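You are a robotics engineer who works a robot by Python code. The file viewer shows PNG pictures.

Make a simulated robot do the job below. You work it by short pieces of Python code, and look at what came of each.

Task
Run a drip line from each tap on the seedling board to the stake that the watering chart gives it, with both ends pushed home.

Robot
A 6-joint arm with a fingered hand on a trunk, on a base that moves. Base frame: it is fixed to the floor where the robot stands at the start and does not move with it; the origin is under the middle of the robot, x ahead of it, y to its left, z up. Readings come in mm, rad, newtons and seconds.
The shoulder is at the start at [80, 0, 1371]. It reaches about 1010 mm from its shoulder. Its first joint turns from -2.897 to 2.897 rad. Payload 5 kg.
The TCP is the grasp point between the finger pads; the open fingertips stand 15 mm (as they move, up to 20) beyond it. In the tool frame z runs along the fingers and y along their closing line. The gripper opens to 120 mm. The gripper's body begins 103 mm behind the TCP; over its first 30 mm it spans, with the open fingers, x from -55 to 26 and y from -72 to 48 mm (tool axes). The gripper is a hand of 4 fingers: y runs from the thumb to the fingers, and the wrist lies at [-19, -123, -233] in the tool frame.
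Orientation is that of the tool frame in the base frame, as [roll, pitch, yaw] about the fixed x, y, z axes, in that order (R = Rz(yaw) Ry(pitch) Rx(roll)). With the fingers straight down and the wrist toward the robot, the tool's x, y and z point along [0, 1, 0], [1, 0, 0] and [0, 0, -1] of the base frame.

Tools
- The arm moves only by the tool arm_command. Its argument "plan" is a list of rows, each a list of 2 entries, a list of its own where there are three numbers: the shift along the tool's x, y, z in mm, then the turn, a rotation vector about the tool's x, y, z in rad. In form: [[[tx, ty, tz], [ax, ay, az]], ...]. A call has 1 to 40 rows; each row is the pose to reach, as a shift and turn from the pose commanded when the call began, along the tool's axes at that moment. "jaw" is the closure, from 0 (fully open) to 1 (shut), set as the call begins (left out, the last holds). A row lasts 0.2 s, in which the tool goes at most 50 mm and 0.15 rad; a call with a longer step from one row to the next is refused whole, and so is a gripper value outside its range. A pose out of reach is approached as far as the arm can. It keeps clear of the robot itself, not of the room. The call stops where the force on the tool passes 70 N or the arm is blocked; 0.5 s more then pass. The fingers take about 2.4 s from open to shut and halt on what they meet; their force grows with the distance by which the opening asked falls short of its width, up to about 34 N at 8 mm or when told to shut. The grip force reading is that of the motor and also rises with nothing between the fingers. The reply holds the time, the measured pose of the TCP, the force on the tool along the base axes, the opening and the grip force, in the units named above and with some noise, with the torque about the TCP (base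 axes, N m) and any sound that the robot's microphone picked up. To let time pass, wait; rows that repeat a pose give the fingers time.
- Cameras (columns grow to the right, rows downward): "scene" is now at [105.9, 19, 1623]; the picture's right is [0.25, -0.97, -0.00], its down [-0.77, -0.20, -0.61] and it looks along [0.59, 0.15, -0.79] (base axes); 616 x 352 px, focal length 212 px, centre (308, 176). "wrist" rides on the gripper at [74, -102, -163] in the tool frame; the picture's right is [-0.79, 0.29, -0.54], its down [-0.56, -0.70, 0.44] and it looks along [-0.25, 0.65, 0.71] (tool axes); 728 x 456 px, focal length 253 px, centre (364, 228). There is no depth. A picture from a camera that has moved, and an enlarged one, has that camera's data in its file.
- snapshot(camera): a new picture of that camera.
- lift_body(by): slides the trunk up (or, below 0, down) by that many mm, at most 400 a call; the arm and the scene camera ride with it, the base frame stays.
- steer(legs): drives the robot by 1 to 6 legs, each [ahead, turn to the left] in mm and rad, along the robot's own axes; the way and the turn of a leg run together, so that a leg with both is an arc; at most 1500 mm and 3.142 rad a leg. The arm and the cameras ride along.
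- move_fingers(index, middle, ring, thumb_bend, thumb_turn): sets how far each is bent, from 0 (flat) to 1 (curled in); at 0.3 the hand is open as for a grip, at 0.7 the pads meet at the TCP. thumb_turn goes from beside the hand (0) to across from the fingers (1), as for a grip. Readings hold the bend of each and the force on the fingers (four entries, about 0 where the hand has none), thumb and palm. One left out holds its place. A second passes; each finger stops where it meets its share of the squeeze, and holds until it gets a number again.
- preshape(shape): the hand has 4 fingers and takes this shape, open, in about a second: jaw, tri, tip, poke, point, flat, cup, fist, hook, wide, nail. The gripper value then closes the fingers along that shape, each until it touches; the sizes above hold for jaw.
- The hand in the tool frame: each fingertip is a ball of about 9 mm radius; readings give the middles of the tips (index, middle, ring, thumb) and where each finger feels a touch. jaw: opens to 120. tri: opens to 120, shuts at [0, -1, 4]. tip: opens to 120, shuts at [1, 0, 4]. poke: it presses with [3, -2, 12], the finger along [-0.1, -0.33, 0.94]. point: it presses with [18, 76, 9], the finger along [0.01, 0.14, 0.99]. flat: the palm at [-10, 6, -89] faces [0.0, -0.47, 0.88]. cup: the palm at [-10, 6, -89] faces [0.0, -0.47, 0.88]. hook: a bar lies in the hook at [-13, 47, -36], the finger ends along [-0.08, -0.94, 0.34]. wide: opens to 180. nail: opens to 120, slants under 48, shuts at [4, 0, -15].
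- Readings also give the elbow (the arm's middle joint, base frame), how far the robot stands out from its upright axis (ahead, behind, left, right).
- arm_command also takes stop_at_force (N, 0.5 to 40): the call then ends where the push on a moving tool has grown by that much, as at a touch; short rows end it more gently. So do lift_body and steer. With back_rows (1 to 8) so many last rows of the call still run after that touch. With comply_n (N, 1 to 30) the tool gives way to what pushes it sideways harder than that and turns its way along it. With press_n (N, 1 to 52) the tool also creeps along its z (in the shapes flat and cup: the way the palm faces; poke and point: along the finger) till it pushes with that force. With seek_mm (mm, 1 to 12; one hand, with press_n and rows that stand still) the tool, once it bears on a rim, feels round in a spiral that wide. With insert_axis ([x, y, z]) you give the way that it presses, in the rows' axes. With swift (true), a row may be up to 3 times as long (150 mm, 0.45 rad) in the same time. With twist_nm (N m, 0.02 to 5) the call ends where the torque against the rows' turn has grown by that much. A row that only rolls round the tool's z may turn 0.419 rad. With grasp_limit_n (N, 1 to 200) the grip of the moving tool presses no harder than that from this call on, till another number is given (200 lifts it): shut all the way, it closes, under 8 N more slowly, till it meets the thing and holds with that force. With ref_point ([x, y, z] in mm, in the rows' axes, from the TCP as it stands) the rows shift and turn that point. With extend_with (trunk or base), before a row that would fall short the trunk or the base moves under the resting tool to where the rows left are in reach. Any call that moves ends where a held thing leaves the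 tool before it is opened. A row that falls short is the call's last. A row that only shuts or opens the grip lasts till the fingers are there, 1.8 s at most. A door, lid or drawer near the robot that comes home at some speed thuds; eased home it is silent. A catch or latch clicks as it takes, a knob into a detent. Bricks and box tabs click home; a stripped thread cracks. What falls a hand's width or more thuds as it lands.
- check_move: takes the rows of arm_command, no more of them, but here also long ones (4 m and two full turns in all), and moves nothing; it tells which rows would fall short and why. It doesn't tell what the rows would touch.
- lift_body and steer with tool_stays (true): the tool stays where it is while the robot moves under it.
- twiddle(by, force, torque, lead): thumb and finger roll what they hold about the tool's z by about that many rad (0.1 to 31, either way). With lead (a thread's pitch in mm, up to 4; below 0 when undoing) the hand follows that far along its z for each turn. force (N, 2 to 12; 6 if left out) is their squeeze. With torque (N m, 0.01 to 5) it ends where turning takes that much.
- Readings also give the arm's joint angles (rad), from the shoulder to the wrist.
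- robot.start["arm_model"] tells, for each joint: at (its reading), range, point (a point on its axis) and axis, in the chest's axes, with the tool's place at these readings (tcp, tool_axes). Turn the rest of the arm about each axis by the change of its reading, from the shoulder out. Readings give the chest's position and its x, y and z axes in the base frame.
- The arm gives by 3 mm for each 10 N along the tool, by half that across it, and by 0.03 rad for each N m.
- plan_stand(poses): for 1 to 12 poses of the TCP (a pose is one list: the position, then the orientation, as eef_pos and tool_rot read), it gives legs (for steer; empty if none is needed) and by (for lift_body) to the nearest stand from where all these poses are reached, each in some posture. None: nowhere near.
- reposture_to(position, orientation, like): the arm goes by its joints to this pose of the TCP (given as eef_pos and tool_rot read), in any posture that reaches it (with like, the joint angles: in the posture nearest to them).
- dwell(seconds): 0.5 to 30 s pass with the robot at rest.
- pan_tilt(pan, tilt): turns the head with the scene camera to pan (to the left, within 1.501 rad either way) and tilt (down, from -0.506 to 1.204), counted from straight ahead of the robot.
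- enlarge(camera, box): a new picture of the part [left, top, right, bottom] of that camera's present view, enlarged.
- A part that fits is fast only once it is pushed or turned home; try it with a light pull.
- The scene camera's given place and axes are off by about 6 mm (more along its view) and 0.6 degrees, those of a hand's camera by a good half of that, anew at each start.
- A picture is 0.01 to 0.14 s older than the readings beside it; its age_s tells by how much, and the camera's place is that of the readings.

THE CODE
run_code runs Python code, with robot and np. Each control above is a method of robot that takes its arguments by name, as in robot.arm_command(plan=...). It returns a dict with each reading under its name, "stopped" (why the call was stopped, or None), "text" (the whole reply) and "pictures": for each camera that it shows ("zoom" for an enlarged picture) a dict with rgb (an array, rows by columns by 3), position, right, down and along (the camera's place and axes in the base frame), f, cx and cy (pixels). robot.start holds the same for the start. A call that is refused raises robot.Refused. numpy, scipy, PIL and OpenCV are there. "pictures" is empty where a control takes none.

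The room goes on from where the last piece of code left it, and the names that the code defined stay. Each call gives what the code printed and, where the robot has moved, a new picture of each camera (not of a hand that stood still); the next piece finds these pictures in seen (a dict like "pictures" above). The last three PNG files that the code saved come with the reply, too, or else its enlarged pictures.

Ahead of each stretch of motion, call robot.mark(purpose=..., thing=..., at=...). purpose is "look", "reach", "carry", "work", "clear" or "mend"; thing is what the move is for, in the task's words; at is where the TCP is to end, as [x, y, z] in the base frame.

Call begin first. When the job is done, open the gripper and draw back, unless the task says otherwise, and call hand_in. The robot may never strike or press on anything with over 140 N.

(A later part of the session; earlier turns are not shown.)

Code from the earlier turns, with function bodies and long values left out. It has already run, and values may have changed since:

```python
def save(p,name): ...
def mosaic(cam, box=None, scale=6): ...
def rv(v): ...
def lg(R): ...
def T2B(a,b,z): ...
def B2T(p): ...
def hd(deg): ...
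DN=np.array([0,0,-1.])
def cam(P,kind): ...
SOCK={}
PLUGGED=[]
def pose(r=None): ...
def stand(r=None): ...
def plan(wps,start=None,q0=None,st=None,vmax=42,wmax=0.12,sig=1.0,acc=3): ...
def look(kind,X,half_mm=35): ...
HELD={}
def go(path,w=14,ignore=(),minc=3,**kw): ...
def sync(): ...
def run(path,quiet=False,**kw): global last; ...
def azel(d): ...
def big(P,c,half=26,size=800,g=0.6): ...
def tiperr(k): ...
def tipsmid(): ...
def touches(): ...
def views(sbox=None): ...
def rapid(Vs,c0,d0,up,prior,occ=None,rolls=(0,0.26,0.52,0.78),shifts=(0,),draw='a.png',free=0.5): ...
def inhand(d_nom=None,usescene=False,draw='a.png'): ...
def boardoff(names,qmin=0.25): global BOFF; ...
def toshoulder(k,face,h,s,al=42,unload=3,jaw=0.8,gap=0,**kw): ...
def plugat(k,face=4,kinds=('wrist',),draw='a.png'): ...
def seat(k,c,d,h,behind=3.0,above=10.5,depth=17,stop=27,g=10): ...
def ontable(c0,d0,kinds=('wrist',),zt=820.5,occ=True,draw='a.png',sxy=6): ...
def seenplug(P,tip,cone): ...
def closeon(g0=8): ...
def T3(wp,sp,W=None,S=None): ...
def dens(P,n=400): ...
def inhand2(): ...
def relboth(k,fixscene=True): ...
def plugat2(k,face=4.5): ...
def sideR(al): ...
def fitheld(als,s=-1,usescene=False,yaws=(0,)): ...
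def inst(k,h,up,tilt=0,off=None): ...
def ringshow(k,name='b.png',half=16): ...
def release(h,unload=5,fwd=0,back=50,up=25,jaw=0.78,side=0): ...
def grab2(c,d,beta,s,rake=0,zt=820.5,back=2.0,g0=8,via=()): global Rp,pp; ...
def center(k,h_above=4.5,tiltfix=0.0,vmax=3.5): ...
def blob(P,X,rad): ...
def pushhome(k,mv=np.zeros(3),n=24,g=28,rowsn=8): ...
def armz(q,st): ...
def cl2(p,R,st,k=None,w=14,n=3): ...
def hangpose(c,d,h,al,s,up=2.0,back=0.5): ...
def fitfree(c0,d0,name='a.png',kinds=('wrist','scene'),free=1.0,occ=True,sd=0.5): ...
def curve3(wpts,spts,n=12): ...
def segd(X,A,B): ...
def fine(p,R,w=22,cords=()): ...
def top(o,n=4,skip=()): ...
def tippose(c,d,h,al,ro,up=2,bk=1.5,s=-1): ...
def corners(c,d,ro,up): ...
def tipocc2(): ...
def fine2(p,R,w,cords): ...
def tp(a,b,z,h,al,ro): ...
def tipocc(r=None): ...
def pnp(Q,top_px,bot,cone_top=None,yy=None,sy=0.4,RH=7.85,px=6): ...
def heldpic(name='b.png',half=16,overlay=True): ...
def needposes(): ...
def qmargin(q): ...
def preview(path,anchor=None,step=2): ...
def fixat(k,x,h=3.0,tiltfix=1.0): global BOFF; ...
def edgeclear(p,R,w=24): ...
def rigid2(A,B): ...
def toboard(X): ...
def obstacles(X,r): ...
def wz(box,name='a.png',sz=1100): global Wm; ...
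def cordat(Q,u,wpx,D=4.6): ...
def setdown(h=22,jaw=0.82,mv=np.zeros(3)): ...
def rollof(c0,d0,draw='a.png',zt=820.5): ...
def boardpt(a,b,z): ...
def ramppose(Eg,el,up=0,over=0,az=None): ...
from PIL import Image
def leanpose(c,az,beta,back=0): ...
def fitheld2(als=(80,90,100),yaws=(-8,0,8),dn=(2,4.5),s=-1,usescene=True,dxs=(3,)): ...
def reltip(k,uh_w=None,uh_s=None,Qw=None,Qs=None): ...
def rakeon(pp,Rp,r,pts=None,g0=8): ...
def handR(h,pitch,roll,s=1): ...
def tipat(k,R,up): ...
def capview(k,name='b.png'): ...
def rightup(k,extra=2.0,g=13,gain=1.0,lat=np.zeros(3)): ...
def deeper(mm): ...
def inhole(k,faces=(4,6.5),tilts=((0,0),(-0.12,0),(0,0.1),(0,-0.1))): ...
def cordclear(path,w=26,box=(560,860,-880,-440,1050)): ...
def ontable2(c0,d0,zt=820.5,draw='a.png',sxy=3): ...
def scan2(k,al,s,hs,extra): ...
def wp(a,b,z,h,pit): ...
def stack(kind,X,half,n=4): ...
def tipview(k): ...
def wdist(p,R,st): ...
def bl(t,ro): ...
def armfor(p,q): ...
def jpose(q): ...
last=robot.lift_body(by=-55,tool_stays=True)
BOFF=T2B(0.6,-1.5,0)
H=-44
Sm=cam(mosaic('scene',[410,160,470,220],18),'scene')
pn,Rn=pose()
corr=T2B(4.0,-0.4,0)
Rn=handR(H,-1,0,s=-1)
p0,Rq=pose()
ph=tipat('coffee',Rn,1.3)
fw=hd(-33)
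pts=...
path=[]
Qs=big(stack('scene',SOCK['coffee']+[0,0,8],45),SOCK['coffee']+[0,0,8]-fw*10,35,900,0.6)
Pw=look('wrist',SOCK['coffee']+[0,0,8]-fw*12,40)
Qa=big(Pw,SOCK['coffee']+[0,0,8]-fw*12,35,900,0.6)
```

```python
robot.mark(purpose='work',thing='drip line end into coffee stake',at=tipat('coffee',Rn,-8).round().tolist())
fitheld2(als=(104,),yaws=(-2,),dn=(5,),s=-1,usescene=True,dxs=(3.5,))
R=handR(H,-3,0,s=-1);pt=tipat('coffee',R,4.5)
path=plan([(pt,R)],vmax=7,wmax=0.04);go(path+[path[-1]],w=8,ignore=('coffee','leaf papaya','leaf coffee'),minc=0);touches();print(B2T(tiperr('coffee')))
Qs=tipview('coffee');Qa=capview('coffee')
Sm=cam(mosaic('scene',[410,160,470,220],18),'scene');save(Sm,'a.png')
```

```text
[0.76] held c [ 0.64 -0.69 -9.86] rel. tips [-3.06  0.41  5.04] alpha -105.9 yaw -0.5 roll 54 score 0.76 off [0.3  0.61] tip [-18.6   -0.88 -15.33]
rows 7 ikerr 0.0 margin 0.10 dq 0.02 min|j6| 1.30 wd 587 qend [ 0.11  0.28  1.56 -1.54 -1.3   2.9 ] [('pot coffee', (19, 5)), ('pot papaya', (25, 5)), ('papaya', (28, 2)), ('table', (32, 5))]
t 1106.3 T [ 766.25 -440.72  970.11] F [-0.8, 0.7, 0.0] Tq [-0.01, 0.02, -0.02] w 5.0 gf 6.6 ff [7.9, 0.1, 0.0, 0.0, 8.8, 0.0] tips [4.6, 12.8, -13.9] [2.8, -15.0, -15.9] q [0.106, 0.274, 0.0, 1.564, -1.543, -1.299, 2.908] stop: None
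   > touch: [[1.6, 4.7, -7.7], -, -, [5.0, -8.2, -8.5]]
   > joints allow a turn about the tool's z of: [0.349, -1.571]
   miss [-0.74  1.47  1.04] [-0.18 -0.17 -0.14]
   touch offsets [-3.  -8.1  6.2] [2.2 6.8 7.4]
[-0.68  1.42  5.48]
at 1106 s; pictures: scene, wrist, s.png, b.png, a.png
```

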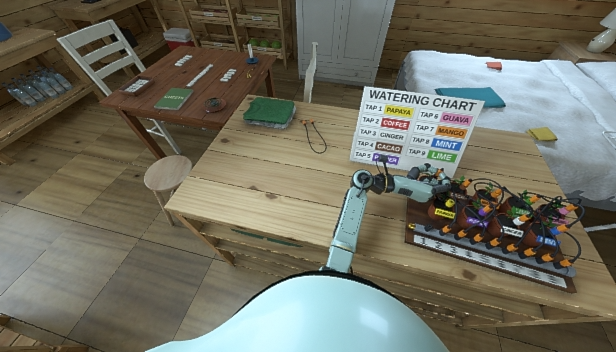

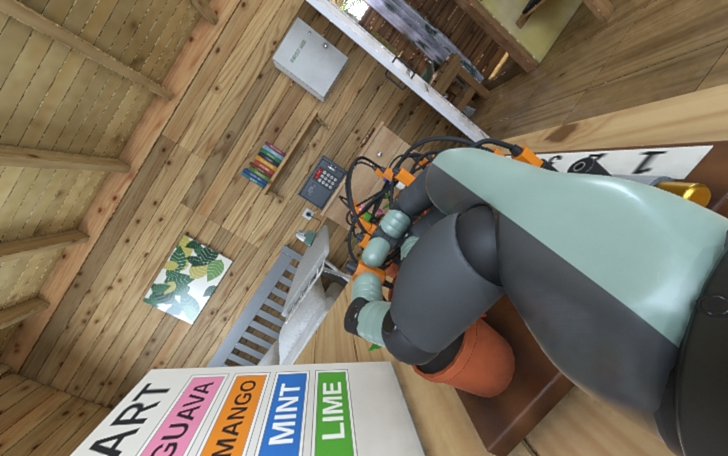

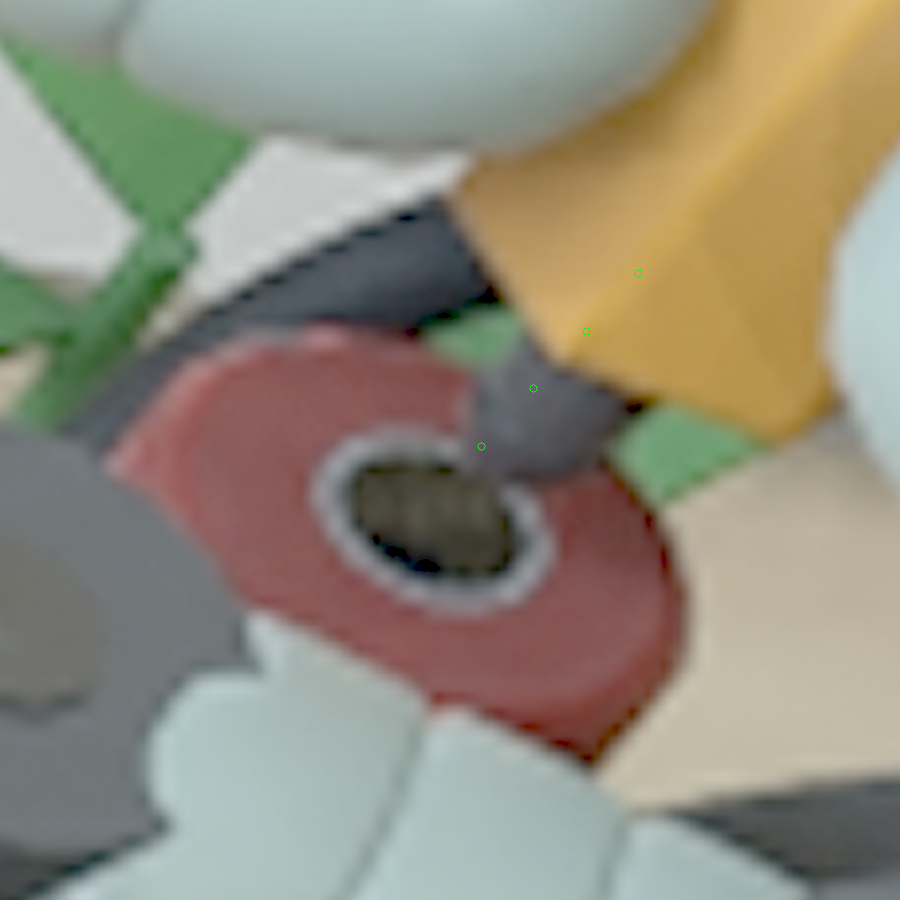

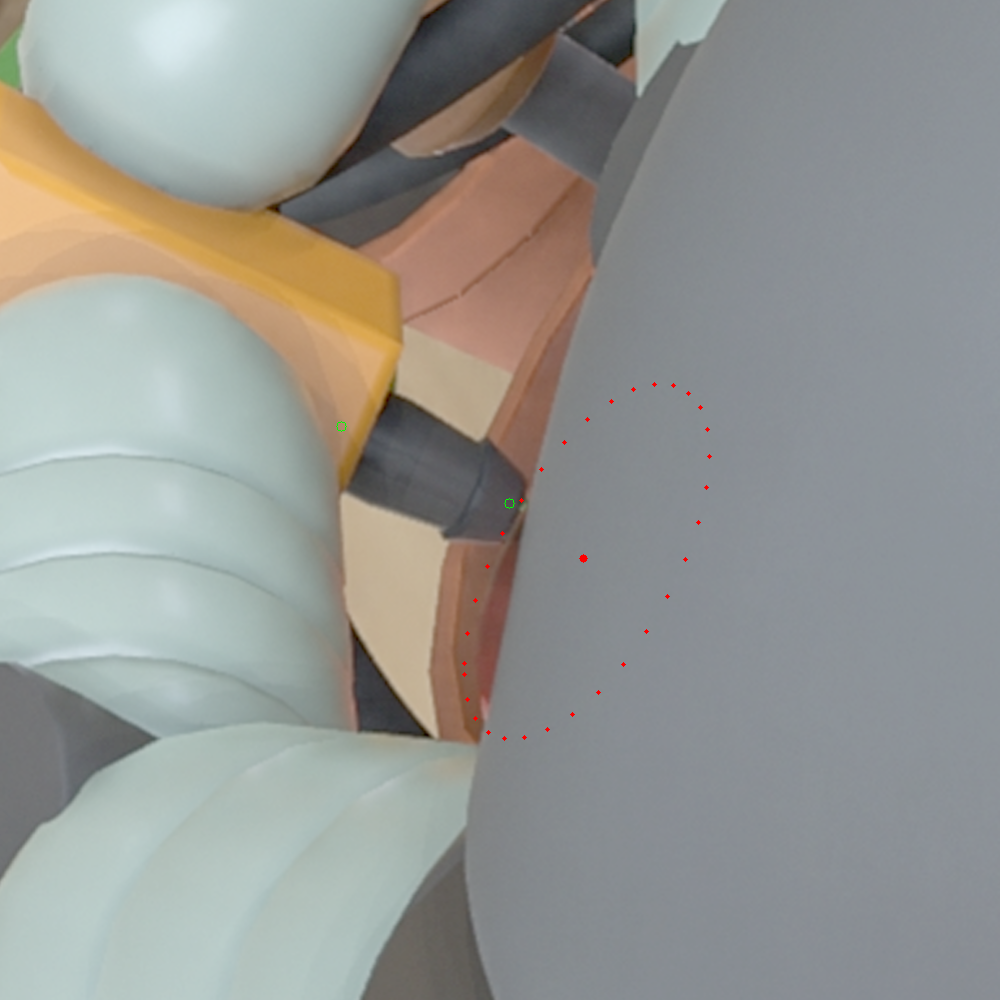

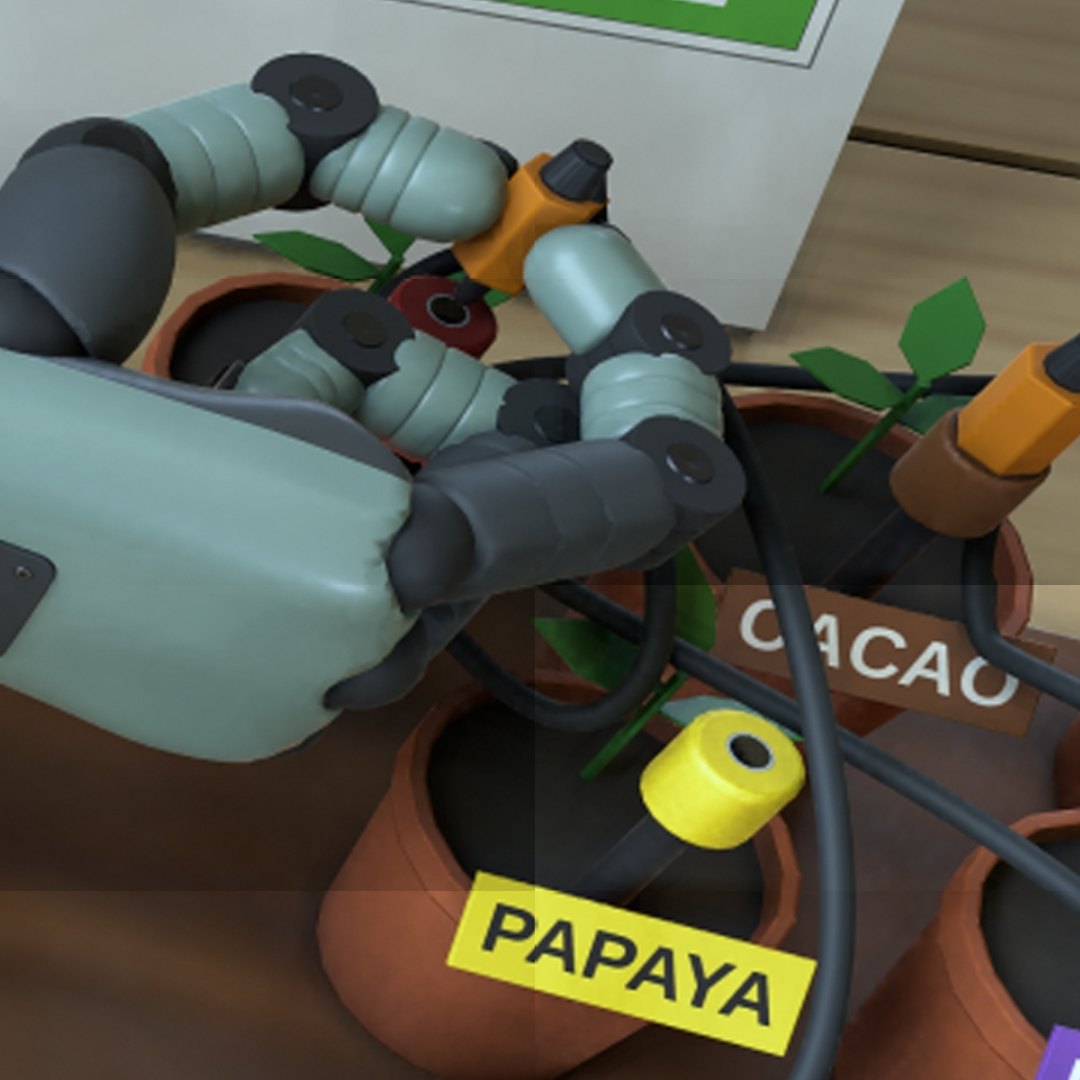

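```python
pn,Rn=pose();corr=T2B(-0.2,0.0,0)
run([(pn+corr*min(1,z_/3)-[0,0,z_],Rn) for z_ in (1.5,3,4.5,6,7.2,8.4,8.4,8.4)],stop_at_force=2.8);touches()
fitheld2(als=(104,),yaws=(-2,),dn=(5,),s=-1,usescene=True,dxs=(3.5,));print(B2T(tiperr('coffee')),azel(pose()[1]@HELD['d']))
Qs=tipview('coffee');Qa=capview('coffee')
```

```text
t 1108.0 T [ 765.11 -440.87  962.32] F [-0.6, 1.5, -0.2] Tq [0.0, 0.03, 0.01] w 4.9 gf 9.9 ff [9.1, 0.1, 0.0, 0.0, 10.2, 0.0] tips [6.3, 11.9, -14.5] [2.8, -15.0, -15.9] q [0.105, 0.271, 0.0, 1.552, -1.545, -1.299, 2.922] stop: stopped in row 6: the force on the tool changed by as much as was asked; the commanded pose now lies on the row's line, as far along as the tool got
   > touch: [[7.8, 6.0, -7.8], -, -, [8.7, -9.4, -7.9]]
   > joints allow a turn about the tool's z of: [0.349, -1.571]
   > stopped in row 6: the force on the tool changed by as much as was asked; the commanded pose now lies on the row's line, as far along as the tool got
   miss [-0.93 -0.14  0.61] [0.07 0.2  0.04]
   touch offsets [ 1.5 -5.9  6.7] [5.9 5.6 8. ]
[0.7] held c [ 1.32 -0.96 -9.81] rel. tips [-3.23  0.59  5.39] alpha -104.5 yaw 0.1 roll 55 score 0.72 off [ 0.54 -0.78] tip [-18.04  -0.94 -14.83]
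[-1.51  1.03 -1.67] (np.float64(136.8), np.float64(-78.5))
at 1108 s; pictures: scene, wrist, a.png, s.png, b.png
```

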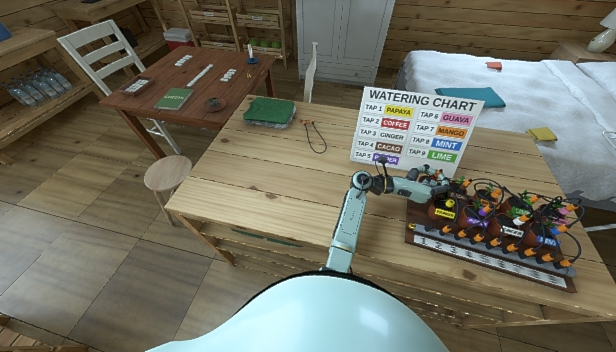

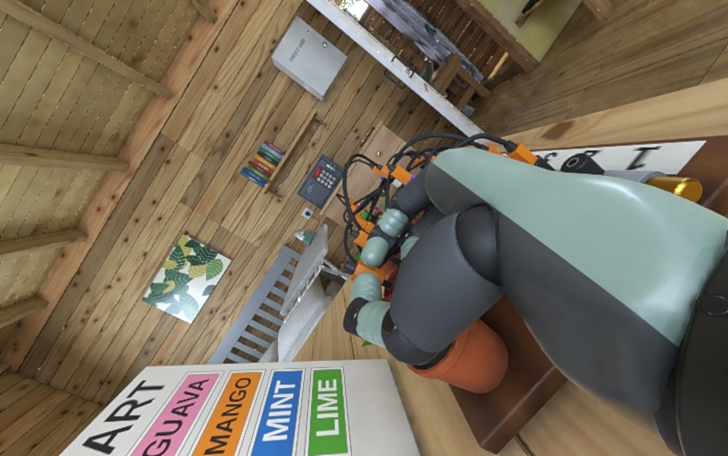

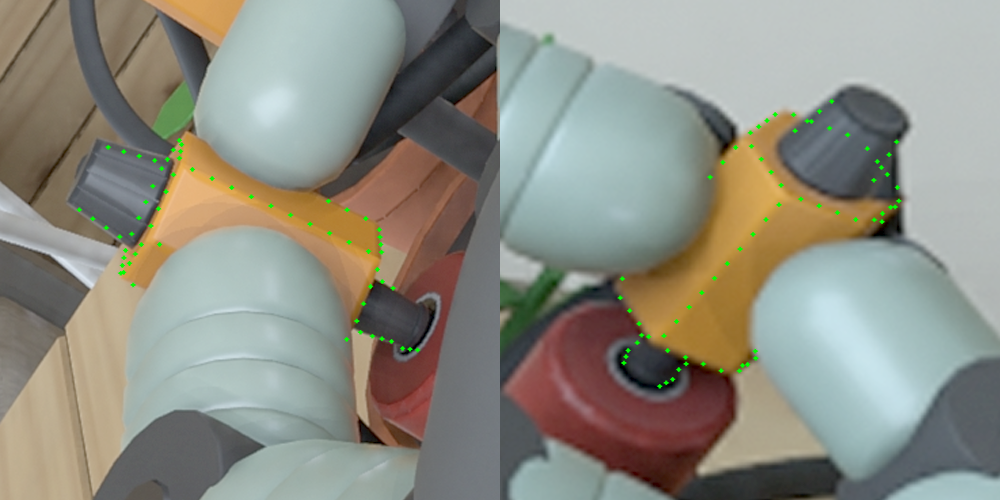

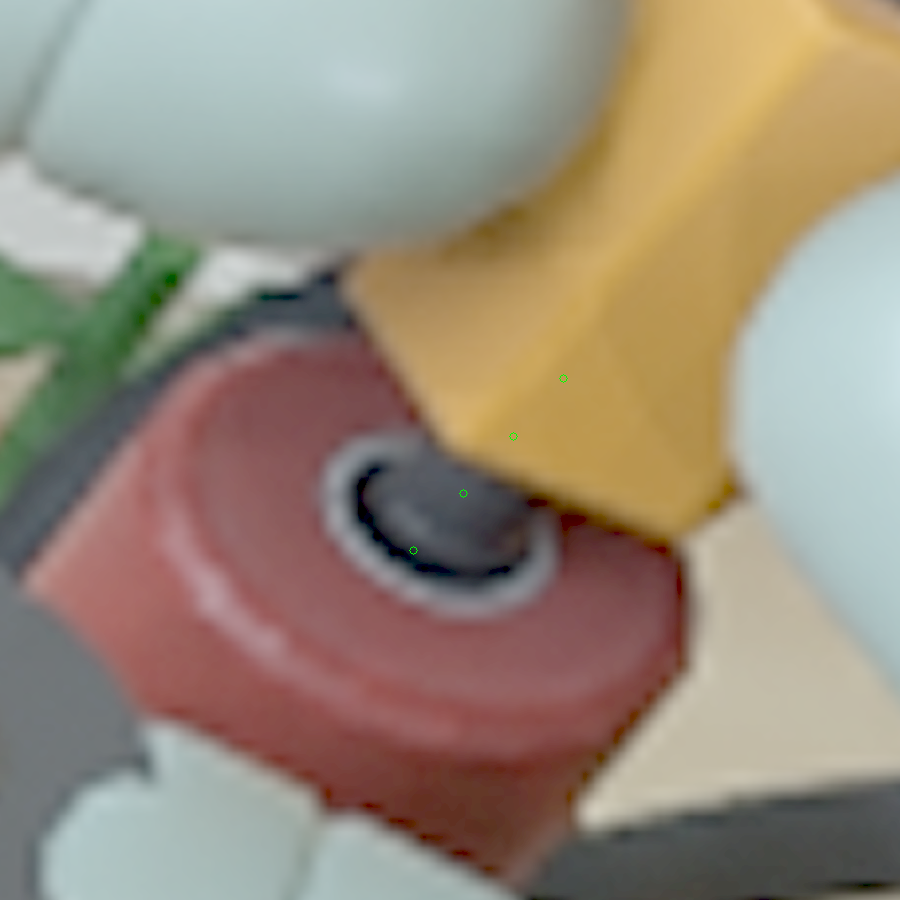

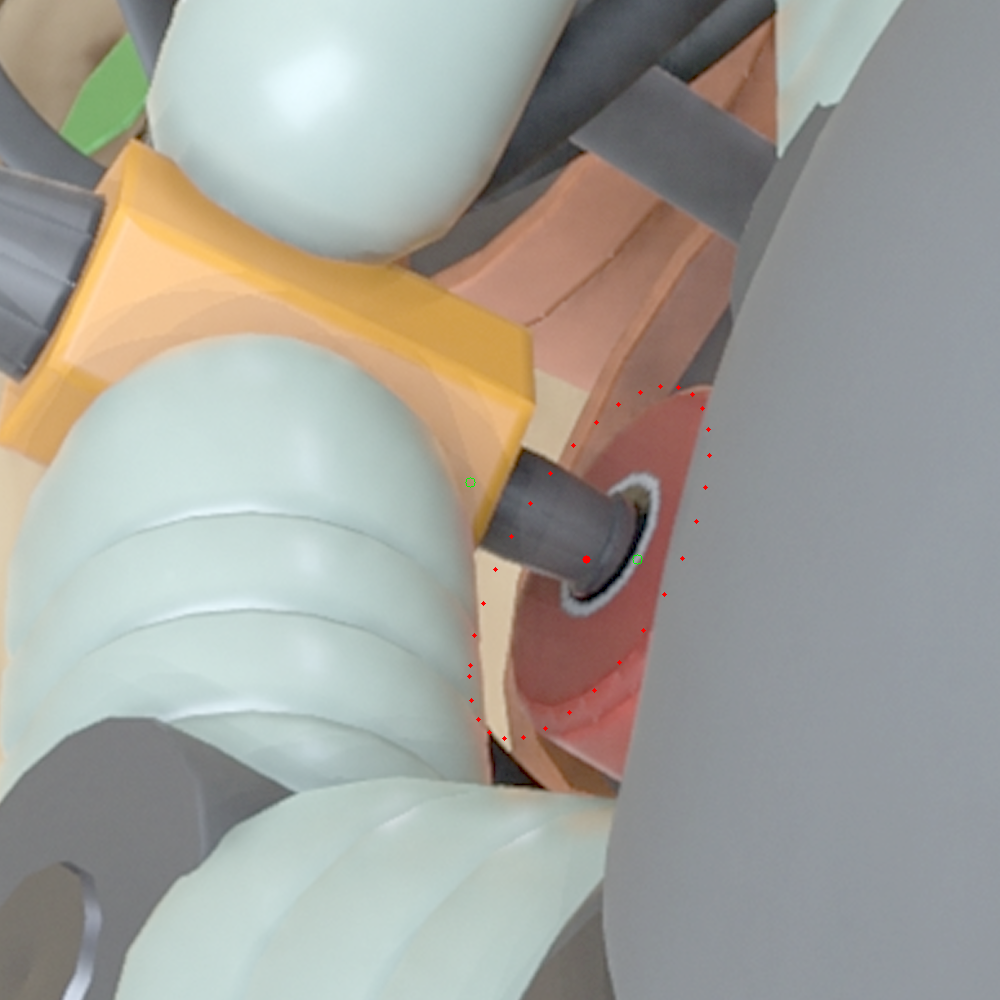

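```python
pn,Rn=pose();mv=-hd(-46)*5.0
run([(pn+mv*t_,Rn) for t_ in (0.15,0.4,0.65,0.88,1,1)],press_n=3.5,insert_axis=(Rn.T@DN).tolist());touches()
fitheld2(als=(88,97),yaws=(-2,),dn=(4.5,),s=-1,usescene=True,dxs=(3,));print(B2T(tiperr('coffee')),azel(pose()[1]@HELD['d']))
Qs=tipview('coffee');Qa=capview('coffee')
```

```text
t 1109.5 T [ 763.91 -439.12  965.02] F [3.2, -1.2, 4.0] Tq [-0.01, -0.02, -0.03] w 3.4 gf 14.9 ff [14.9, 0.0, 0.1, 0.1, 15.5, 0.0] tips [6.1, 11.0, -13.2] [2.8, -15.0, -15.9] q [0.101, 0.265, 0.0, 1.553, -1.55, -1.3, 2.929] stop: None
   > touch: [[1.4, 4.4, -6.7], -, -, [1.6, -7.8, -8.2]]
   > joints allow a turn about the tool's z of: [0.175, -1.571]
   miss [ 2.28 -1.85  2.7 ] [-0.11 -0.2   0.01]
   touch offsets [-4.7 -6.6  6.5] [-1.2  7.2  7.7]
[0.56, 0.65] held c [ 1.61 -1.28 -9.62] rel. tips [-2.84  0.72  4.93] alpha -100.5 yaw -0.3 roll 54 score 0.66 off [-0.73  1.49] tip [-18.05  -1.39 -13.27]
[-1.22  1.96  1.05] (np.float64(134.5), np.float64(-82.7))
at 1109 s; pictures: scene, wrist, a.png, s.png, b.png
```

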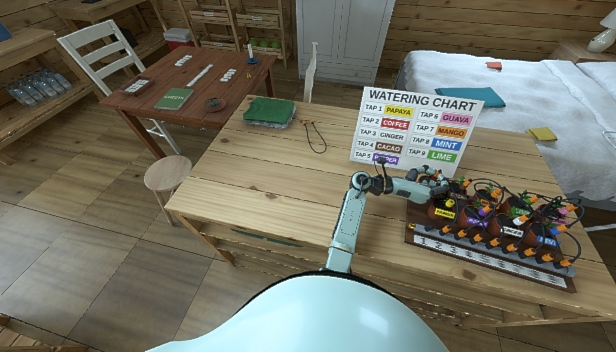

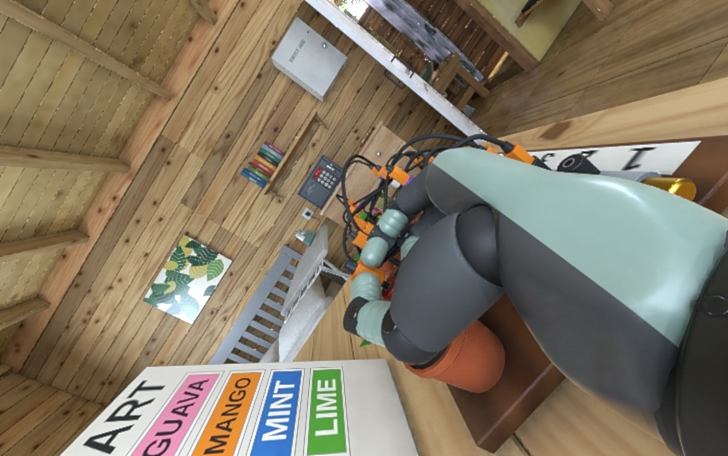

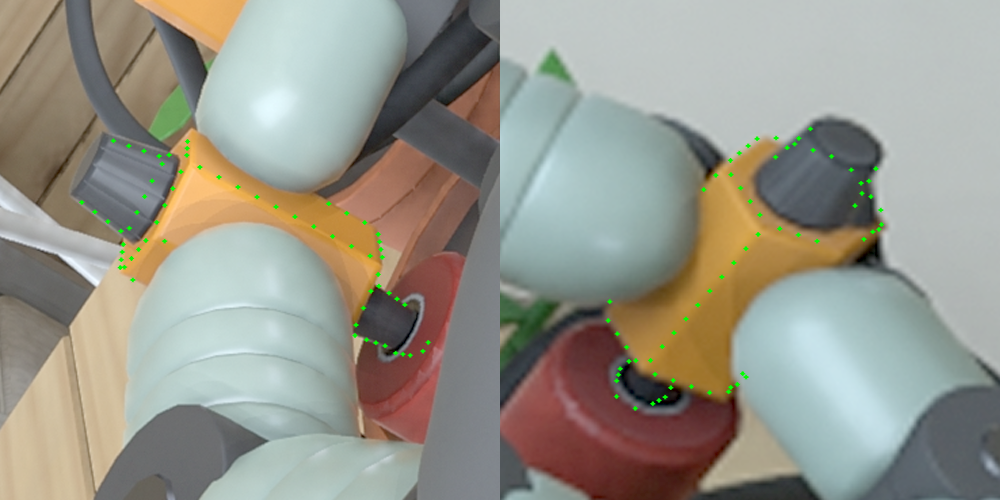

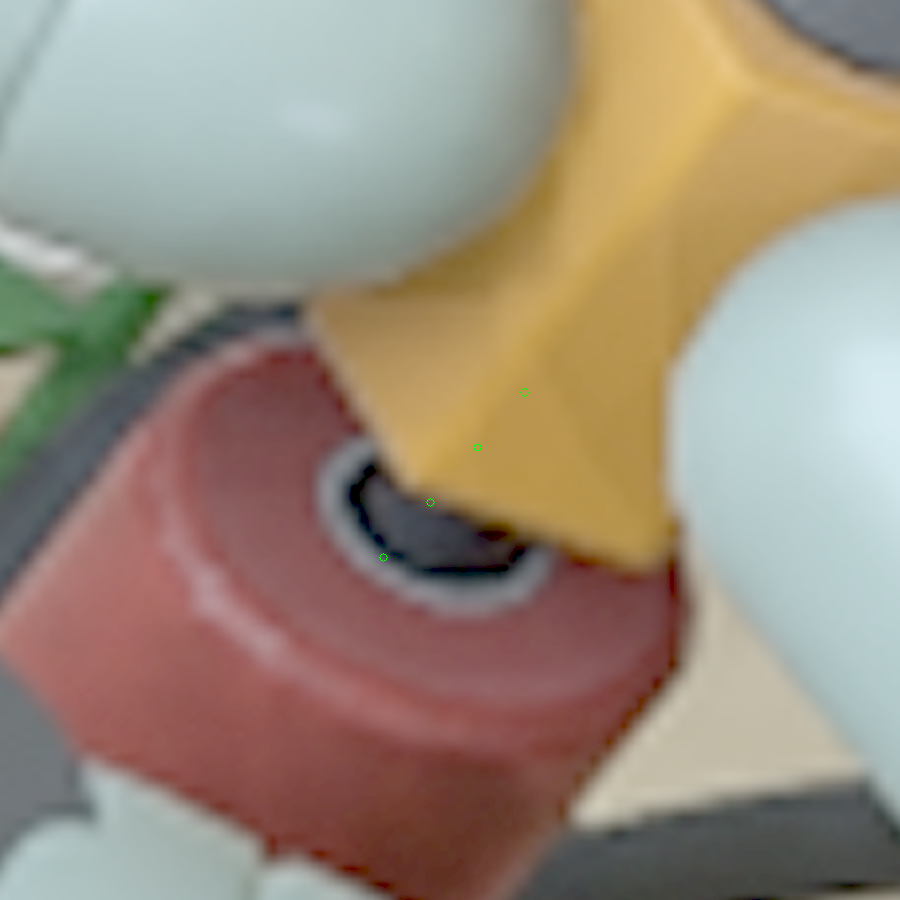

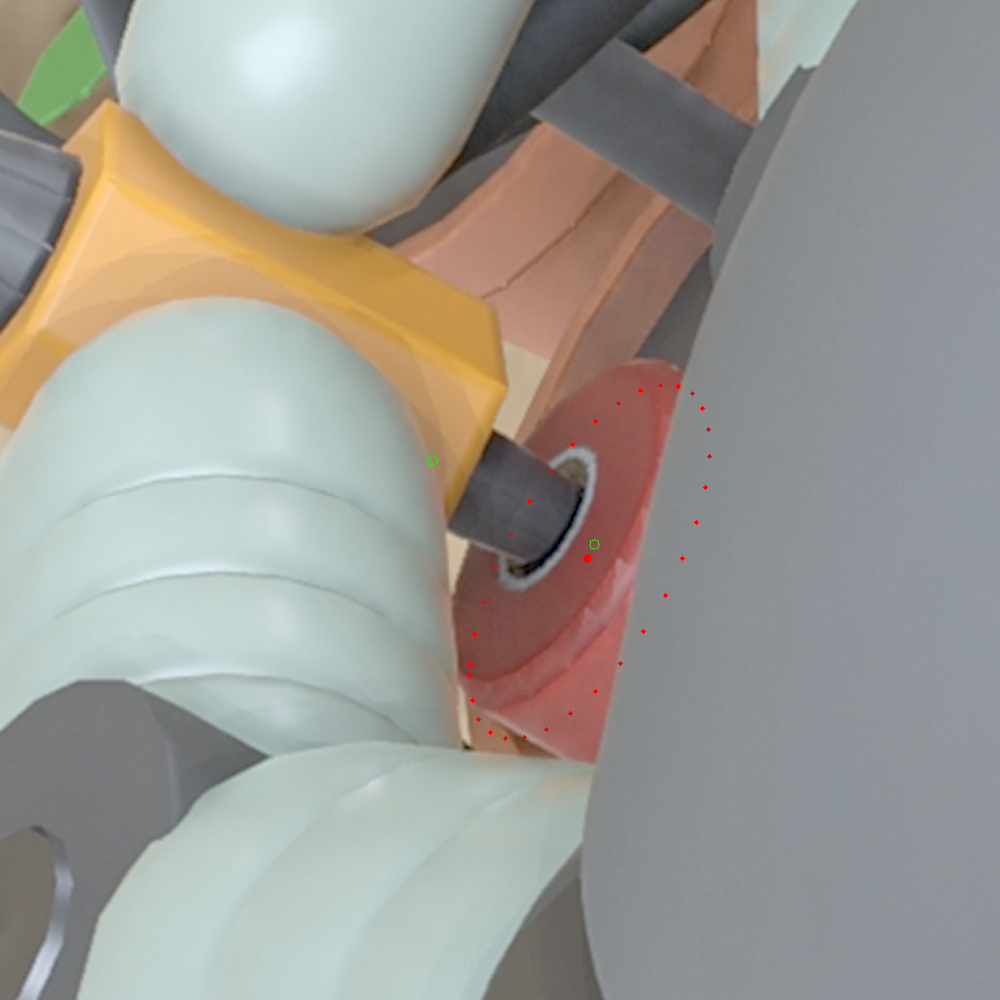

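```python
pn,Rn=pose();mv=-hd(-46)*2.4
run([(pn+mv*t_,Rn) for t_ in (0.25,0.6,0.9,1,1)],press_n=7.5,insert_axis=(Rn.T@DN).tolist(),grasp_limit_n=20);touches()
fitheld2(als=(90,98),yaws=(-1,),dn=(4.5,),s=-1,usescene=True,dxs=(3,));print(B2T(tiperr('coffee')),azel(pose()[1]@HELD['d']))
Qs=tipview('coffee');Qa=capview('coffee')
```

```text
t 1110.8 T [ 761.52 -437.03  961.17] F [3.7, -2.3, 6.3] Tq [0.0, -0.05, -0.04] w 0.8 gf 20.0 ff [20.4, 0.0, 0.0, 0.1, 21.6, 0.1] tips [5.3, 11.5, -13.0] [3.6, -14.9, -14.9] q [0.098, 0.26, 0.0, 1.555, -1.552, -1.304, 2.934] stop: None
   > touch: [[1.1, 4.8, -7.2], -, -, [-0.2, -7.6, -6.3]]
   > joints allow a turn about the tool's z of: [0.175, -1.571]
   miss [-0.72  0.36 -3.85] [ 0.06 -0.11 -0.04]
   touch offsets [-4.2 -6.7  5.8] [-3.8  7.3  8.6]
[0.54, 0.55] held c [ 1.46 -1.47 -8.5 ] rel. tips [-2.99  0.23  5.45] alpha -94.0 yaw 2.0 roll 56 score 0.56 off [-0.03  0.15] tip [-18.48  -0.78  -9.89]
[-1.55  1.25 -3.05] (np.float64(-152.5), np.float64(-87.9))
at 1111 s; pictures: scene, wrist, a.png, s.png, b.png
```

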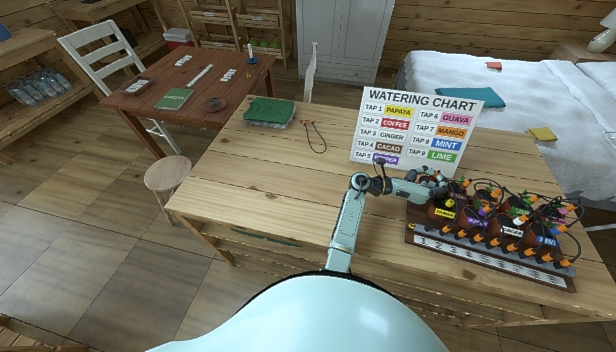

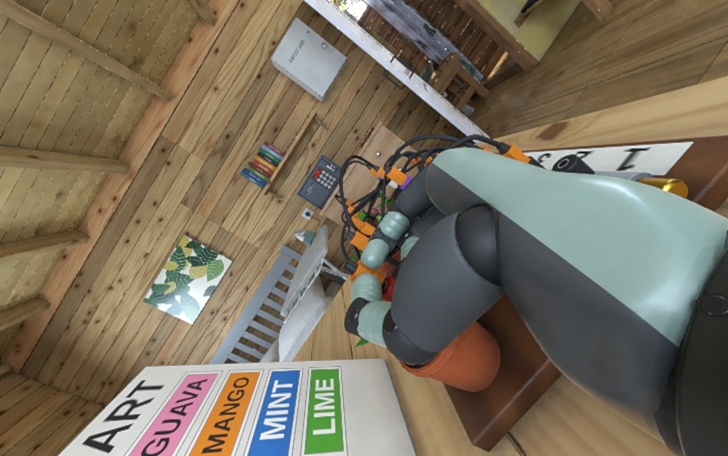

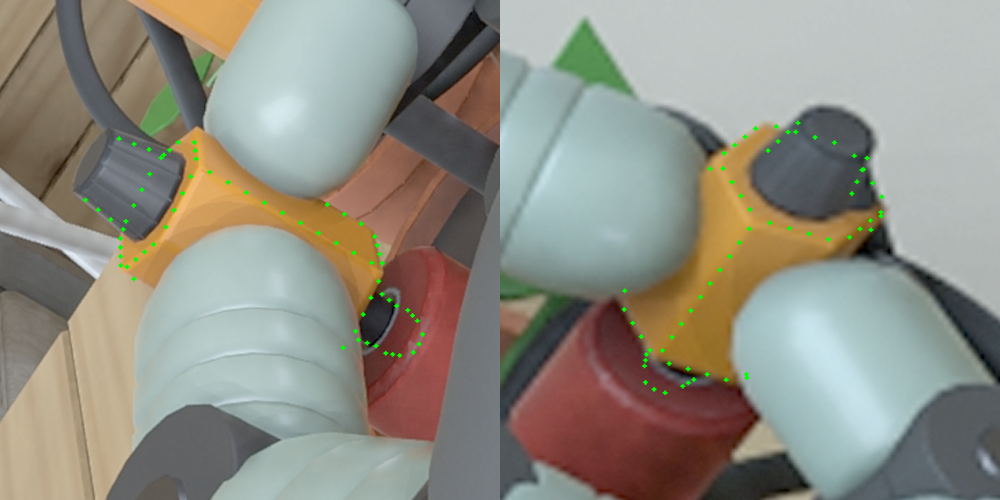

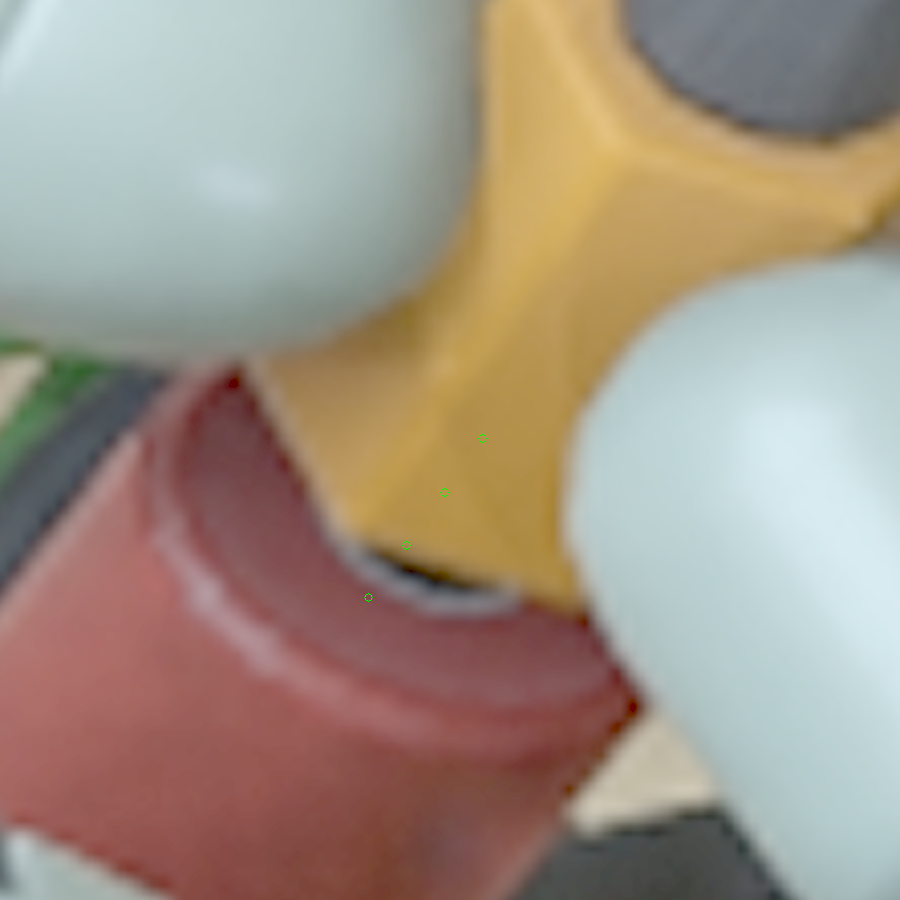

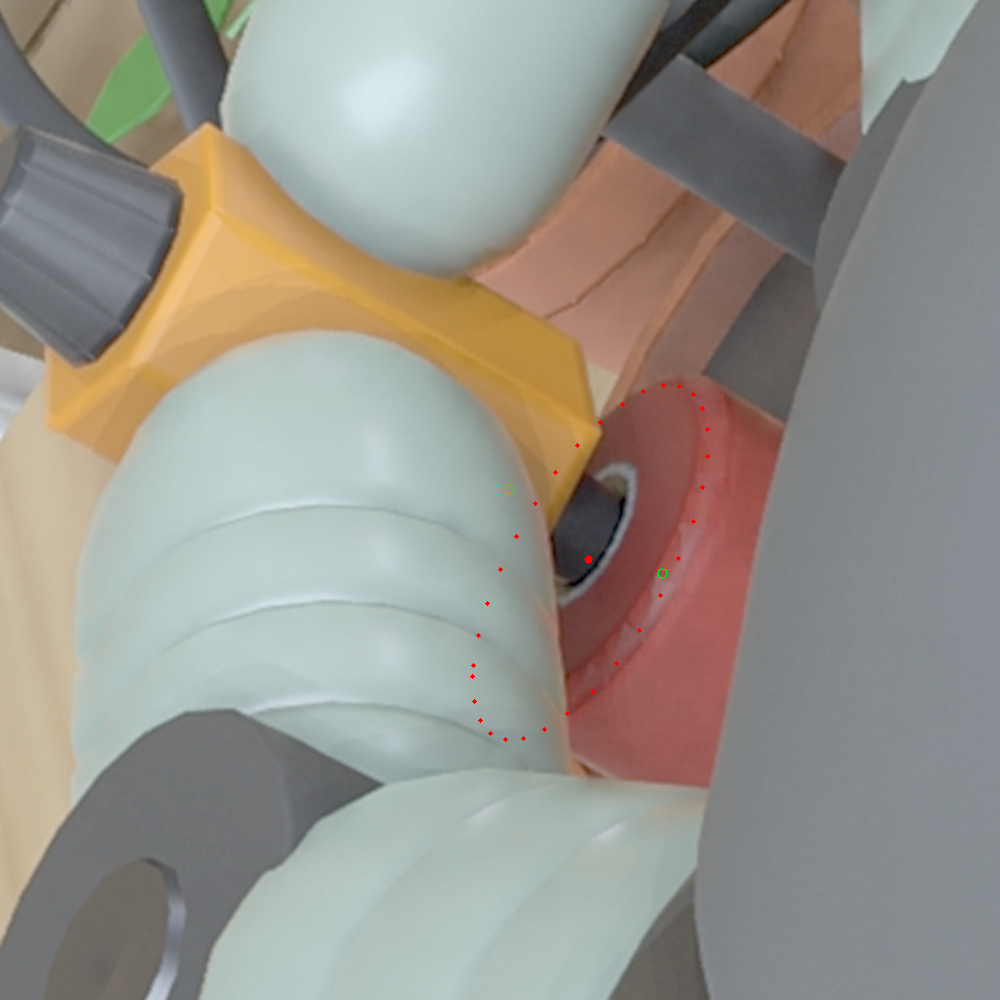

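```python
pn,Rn=pose();lat=hd(-50)*1.8
run([(pn+lat*f_-[0,0,z_],Rn) for f_,z_ in ((0.6,0.3),(1,1.5),(1,3.5),(1,5.5),(1,7.5),(1,9.5),(1,10.5),(1,10.5),(1,10.5))],stop_at_force=21,grasp_limit_n=28);touches()
print('tips mid',B2T(tipsmid()-SOCK['coffee']-BOFF),'snap' in last['text']);Qa=capview('coffee');Qs=tipview('coffee')
```

```text
t 1112.8 T [ 762.54 -438.16  955.87] F [4.0, -2.3, 14.0] Tq [0.02, 0.02, -0.03] w 0.4 gf 27.9 ff [30.0, 0.0, 0.0, 0.1, 28.3, 0.0] tips [5.3, 11.5, -13.0] [3.6, -14.9, -14.9] q [0.099, 0.26, 0.0, 1.534, -1.559, -1.302, 2.958] stop: None
   > mean force: [3.62, -1.46, 14.24]
   > touch: [[1.1, 5.1, -7.6], -, -, [0.1, -7.6, -7.1]]
   > joints allow a turn about the tool's z of: [0.175, -1.571]
   > heard: snap
   miss [-0.14  0.25  5.19] [-0.04 -0.33  0.03]
   touch offsets [-4.2 -6.4  5.4] [-3.5  7.3  7.8]
tips mid [-3.77  4.55 14.23] True
at 1113 s; pictures: scene, wrist, b.png, s.png
```

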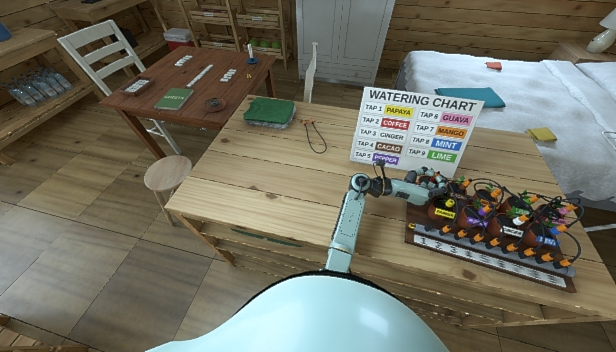

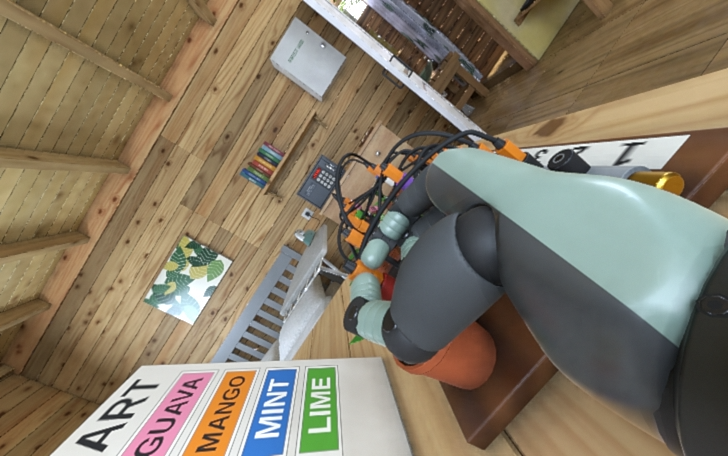

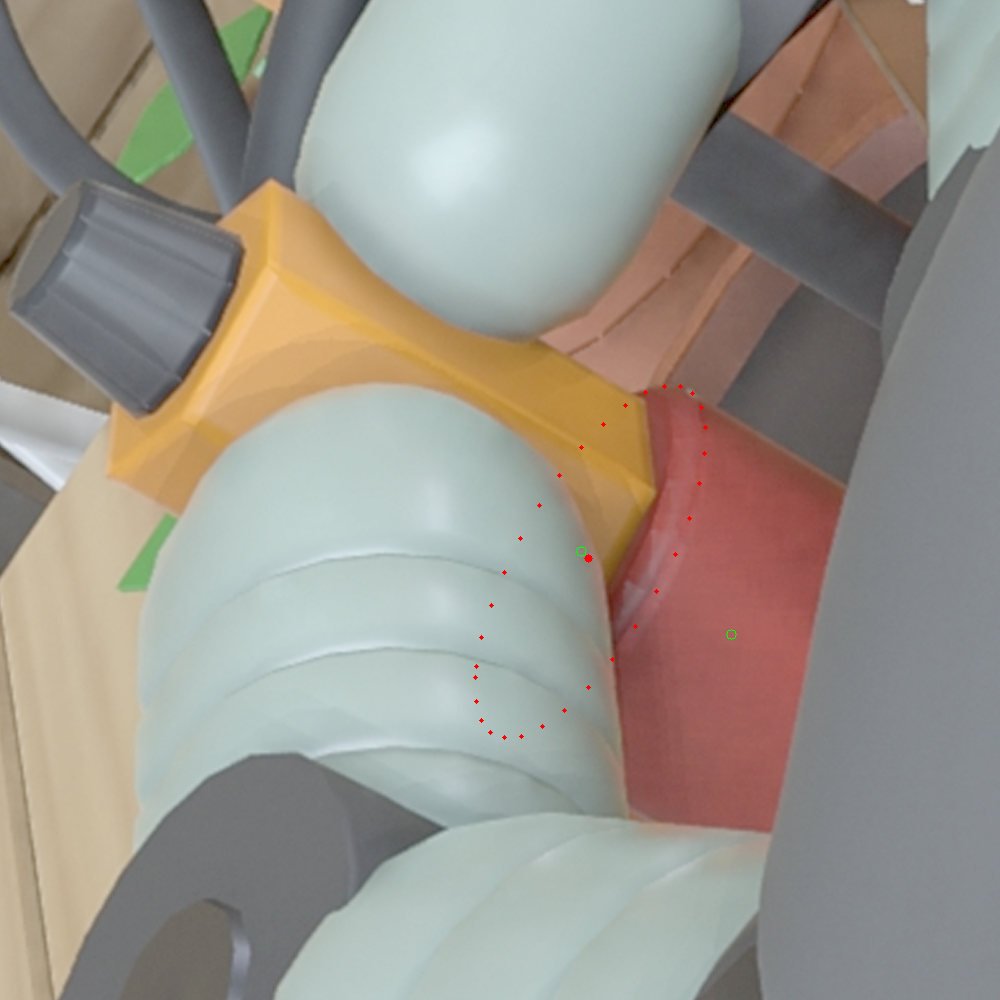

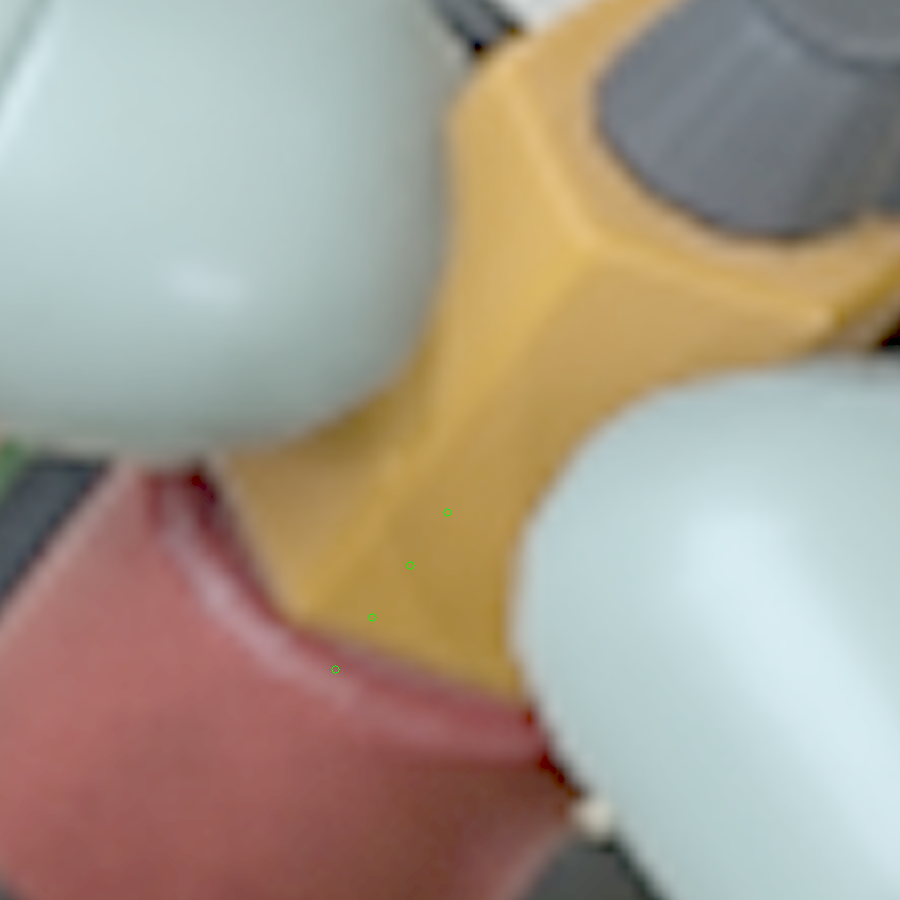

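```python
PLUGGED.append('coffee')
release(H,unload=7,back=55,up=35,jaw=0.80)
W0,Sm=views([290,110,500,260])
```

```text
t 1115.3 T [ 722.43 -399.81  991.73] F [0.0, 0.3, 0.7] Tq [0.02, -0.01, 0.0] w 26.0 gf 0.2 ff [0.0, 0.1, 0.1, 0.0, 0.0, 0.1] tips [3.7, 22.1, -14.2] [4.3, -23.4, -15.6] q [0.024, 0.173, 0.0, 1.765, -1.543, -1.379, 2.806] stop: None
   > joints allow a turn about the tool's z of: [0.524, -1.745]
   miss [-0.55  0.14 -6.14] [ 0.04  0.56 -0.06]
at 1115 s; pictures: scene, wrist, w.png, s.png
```

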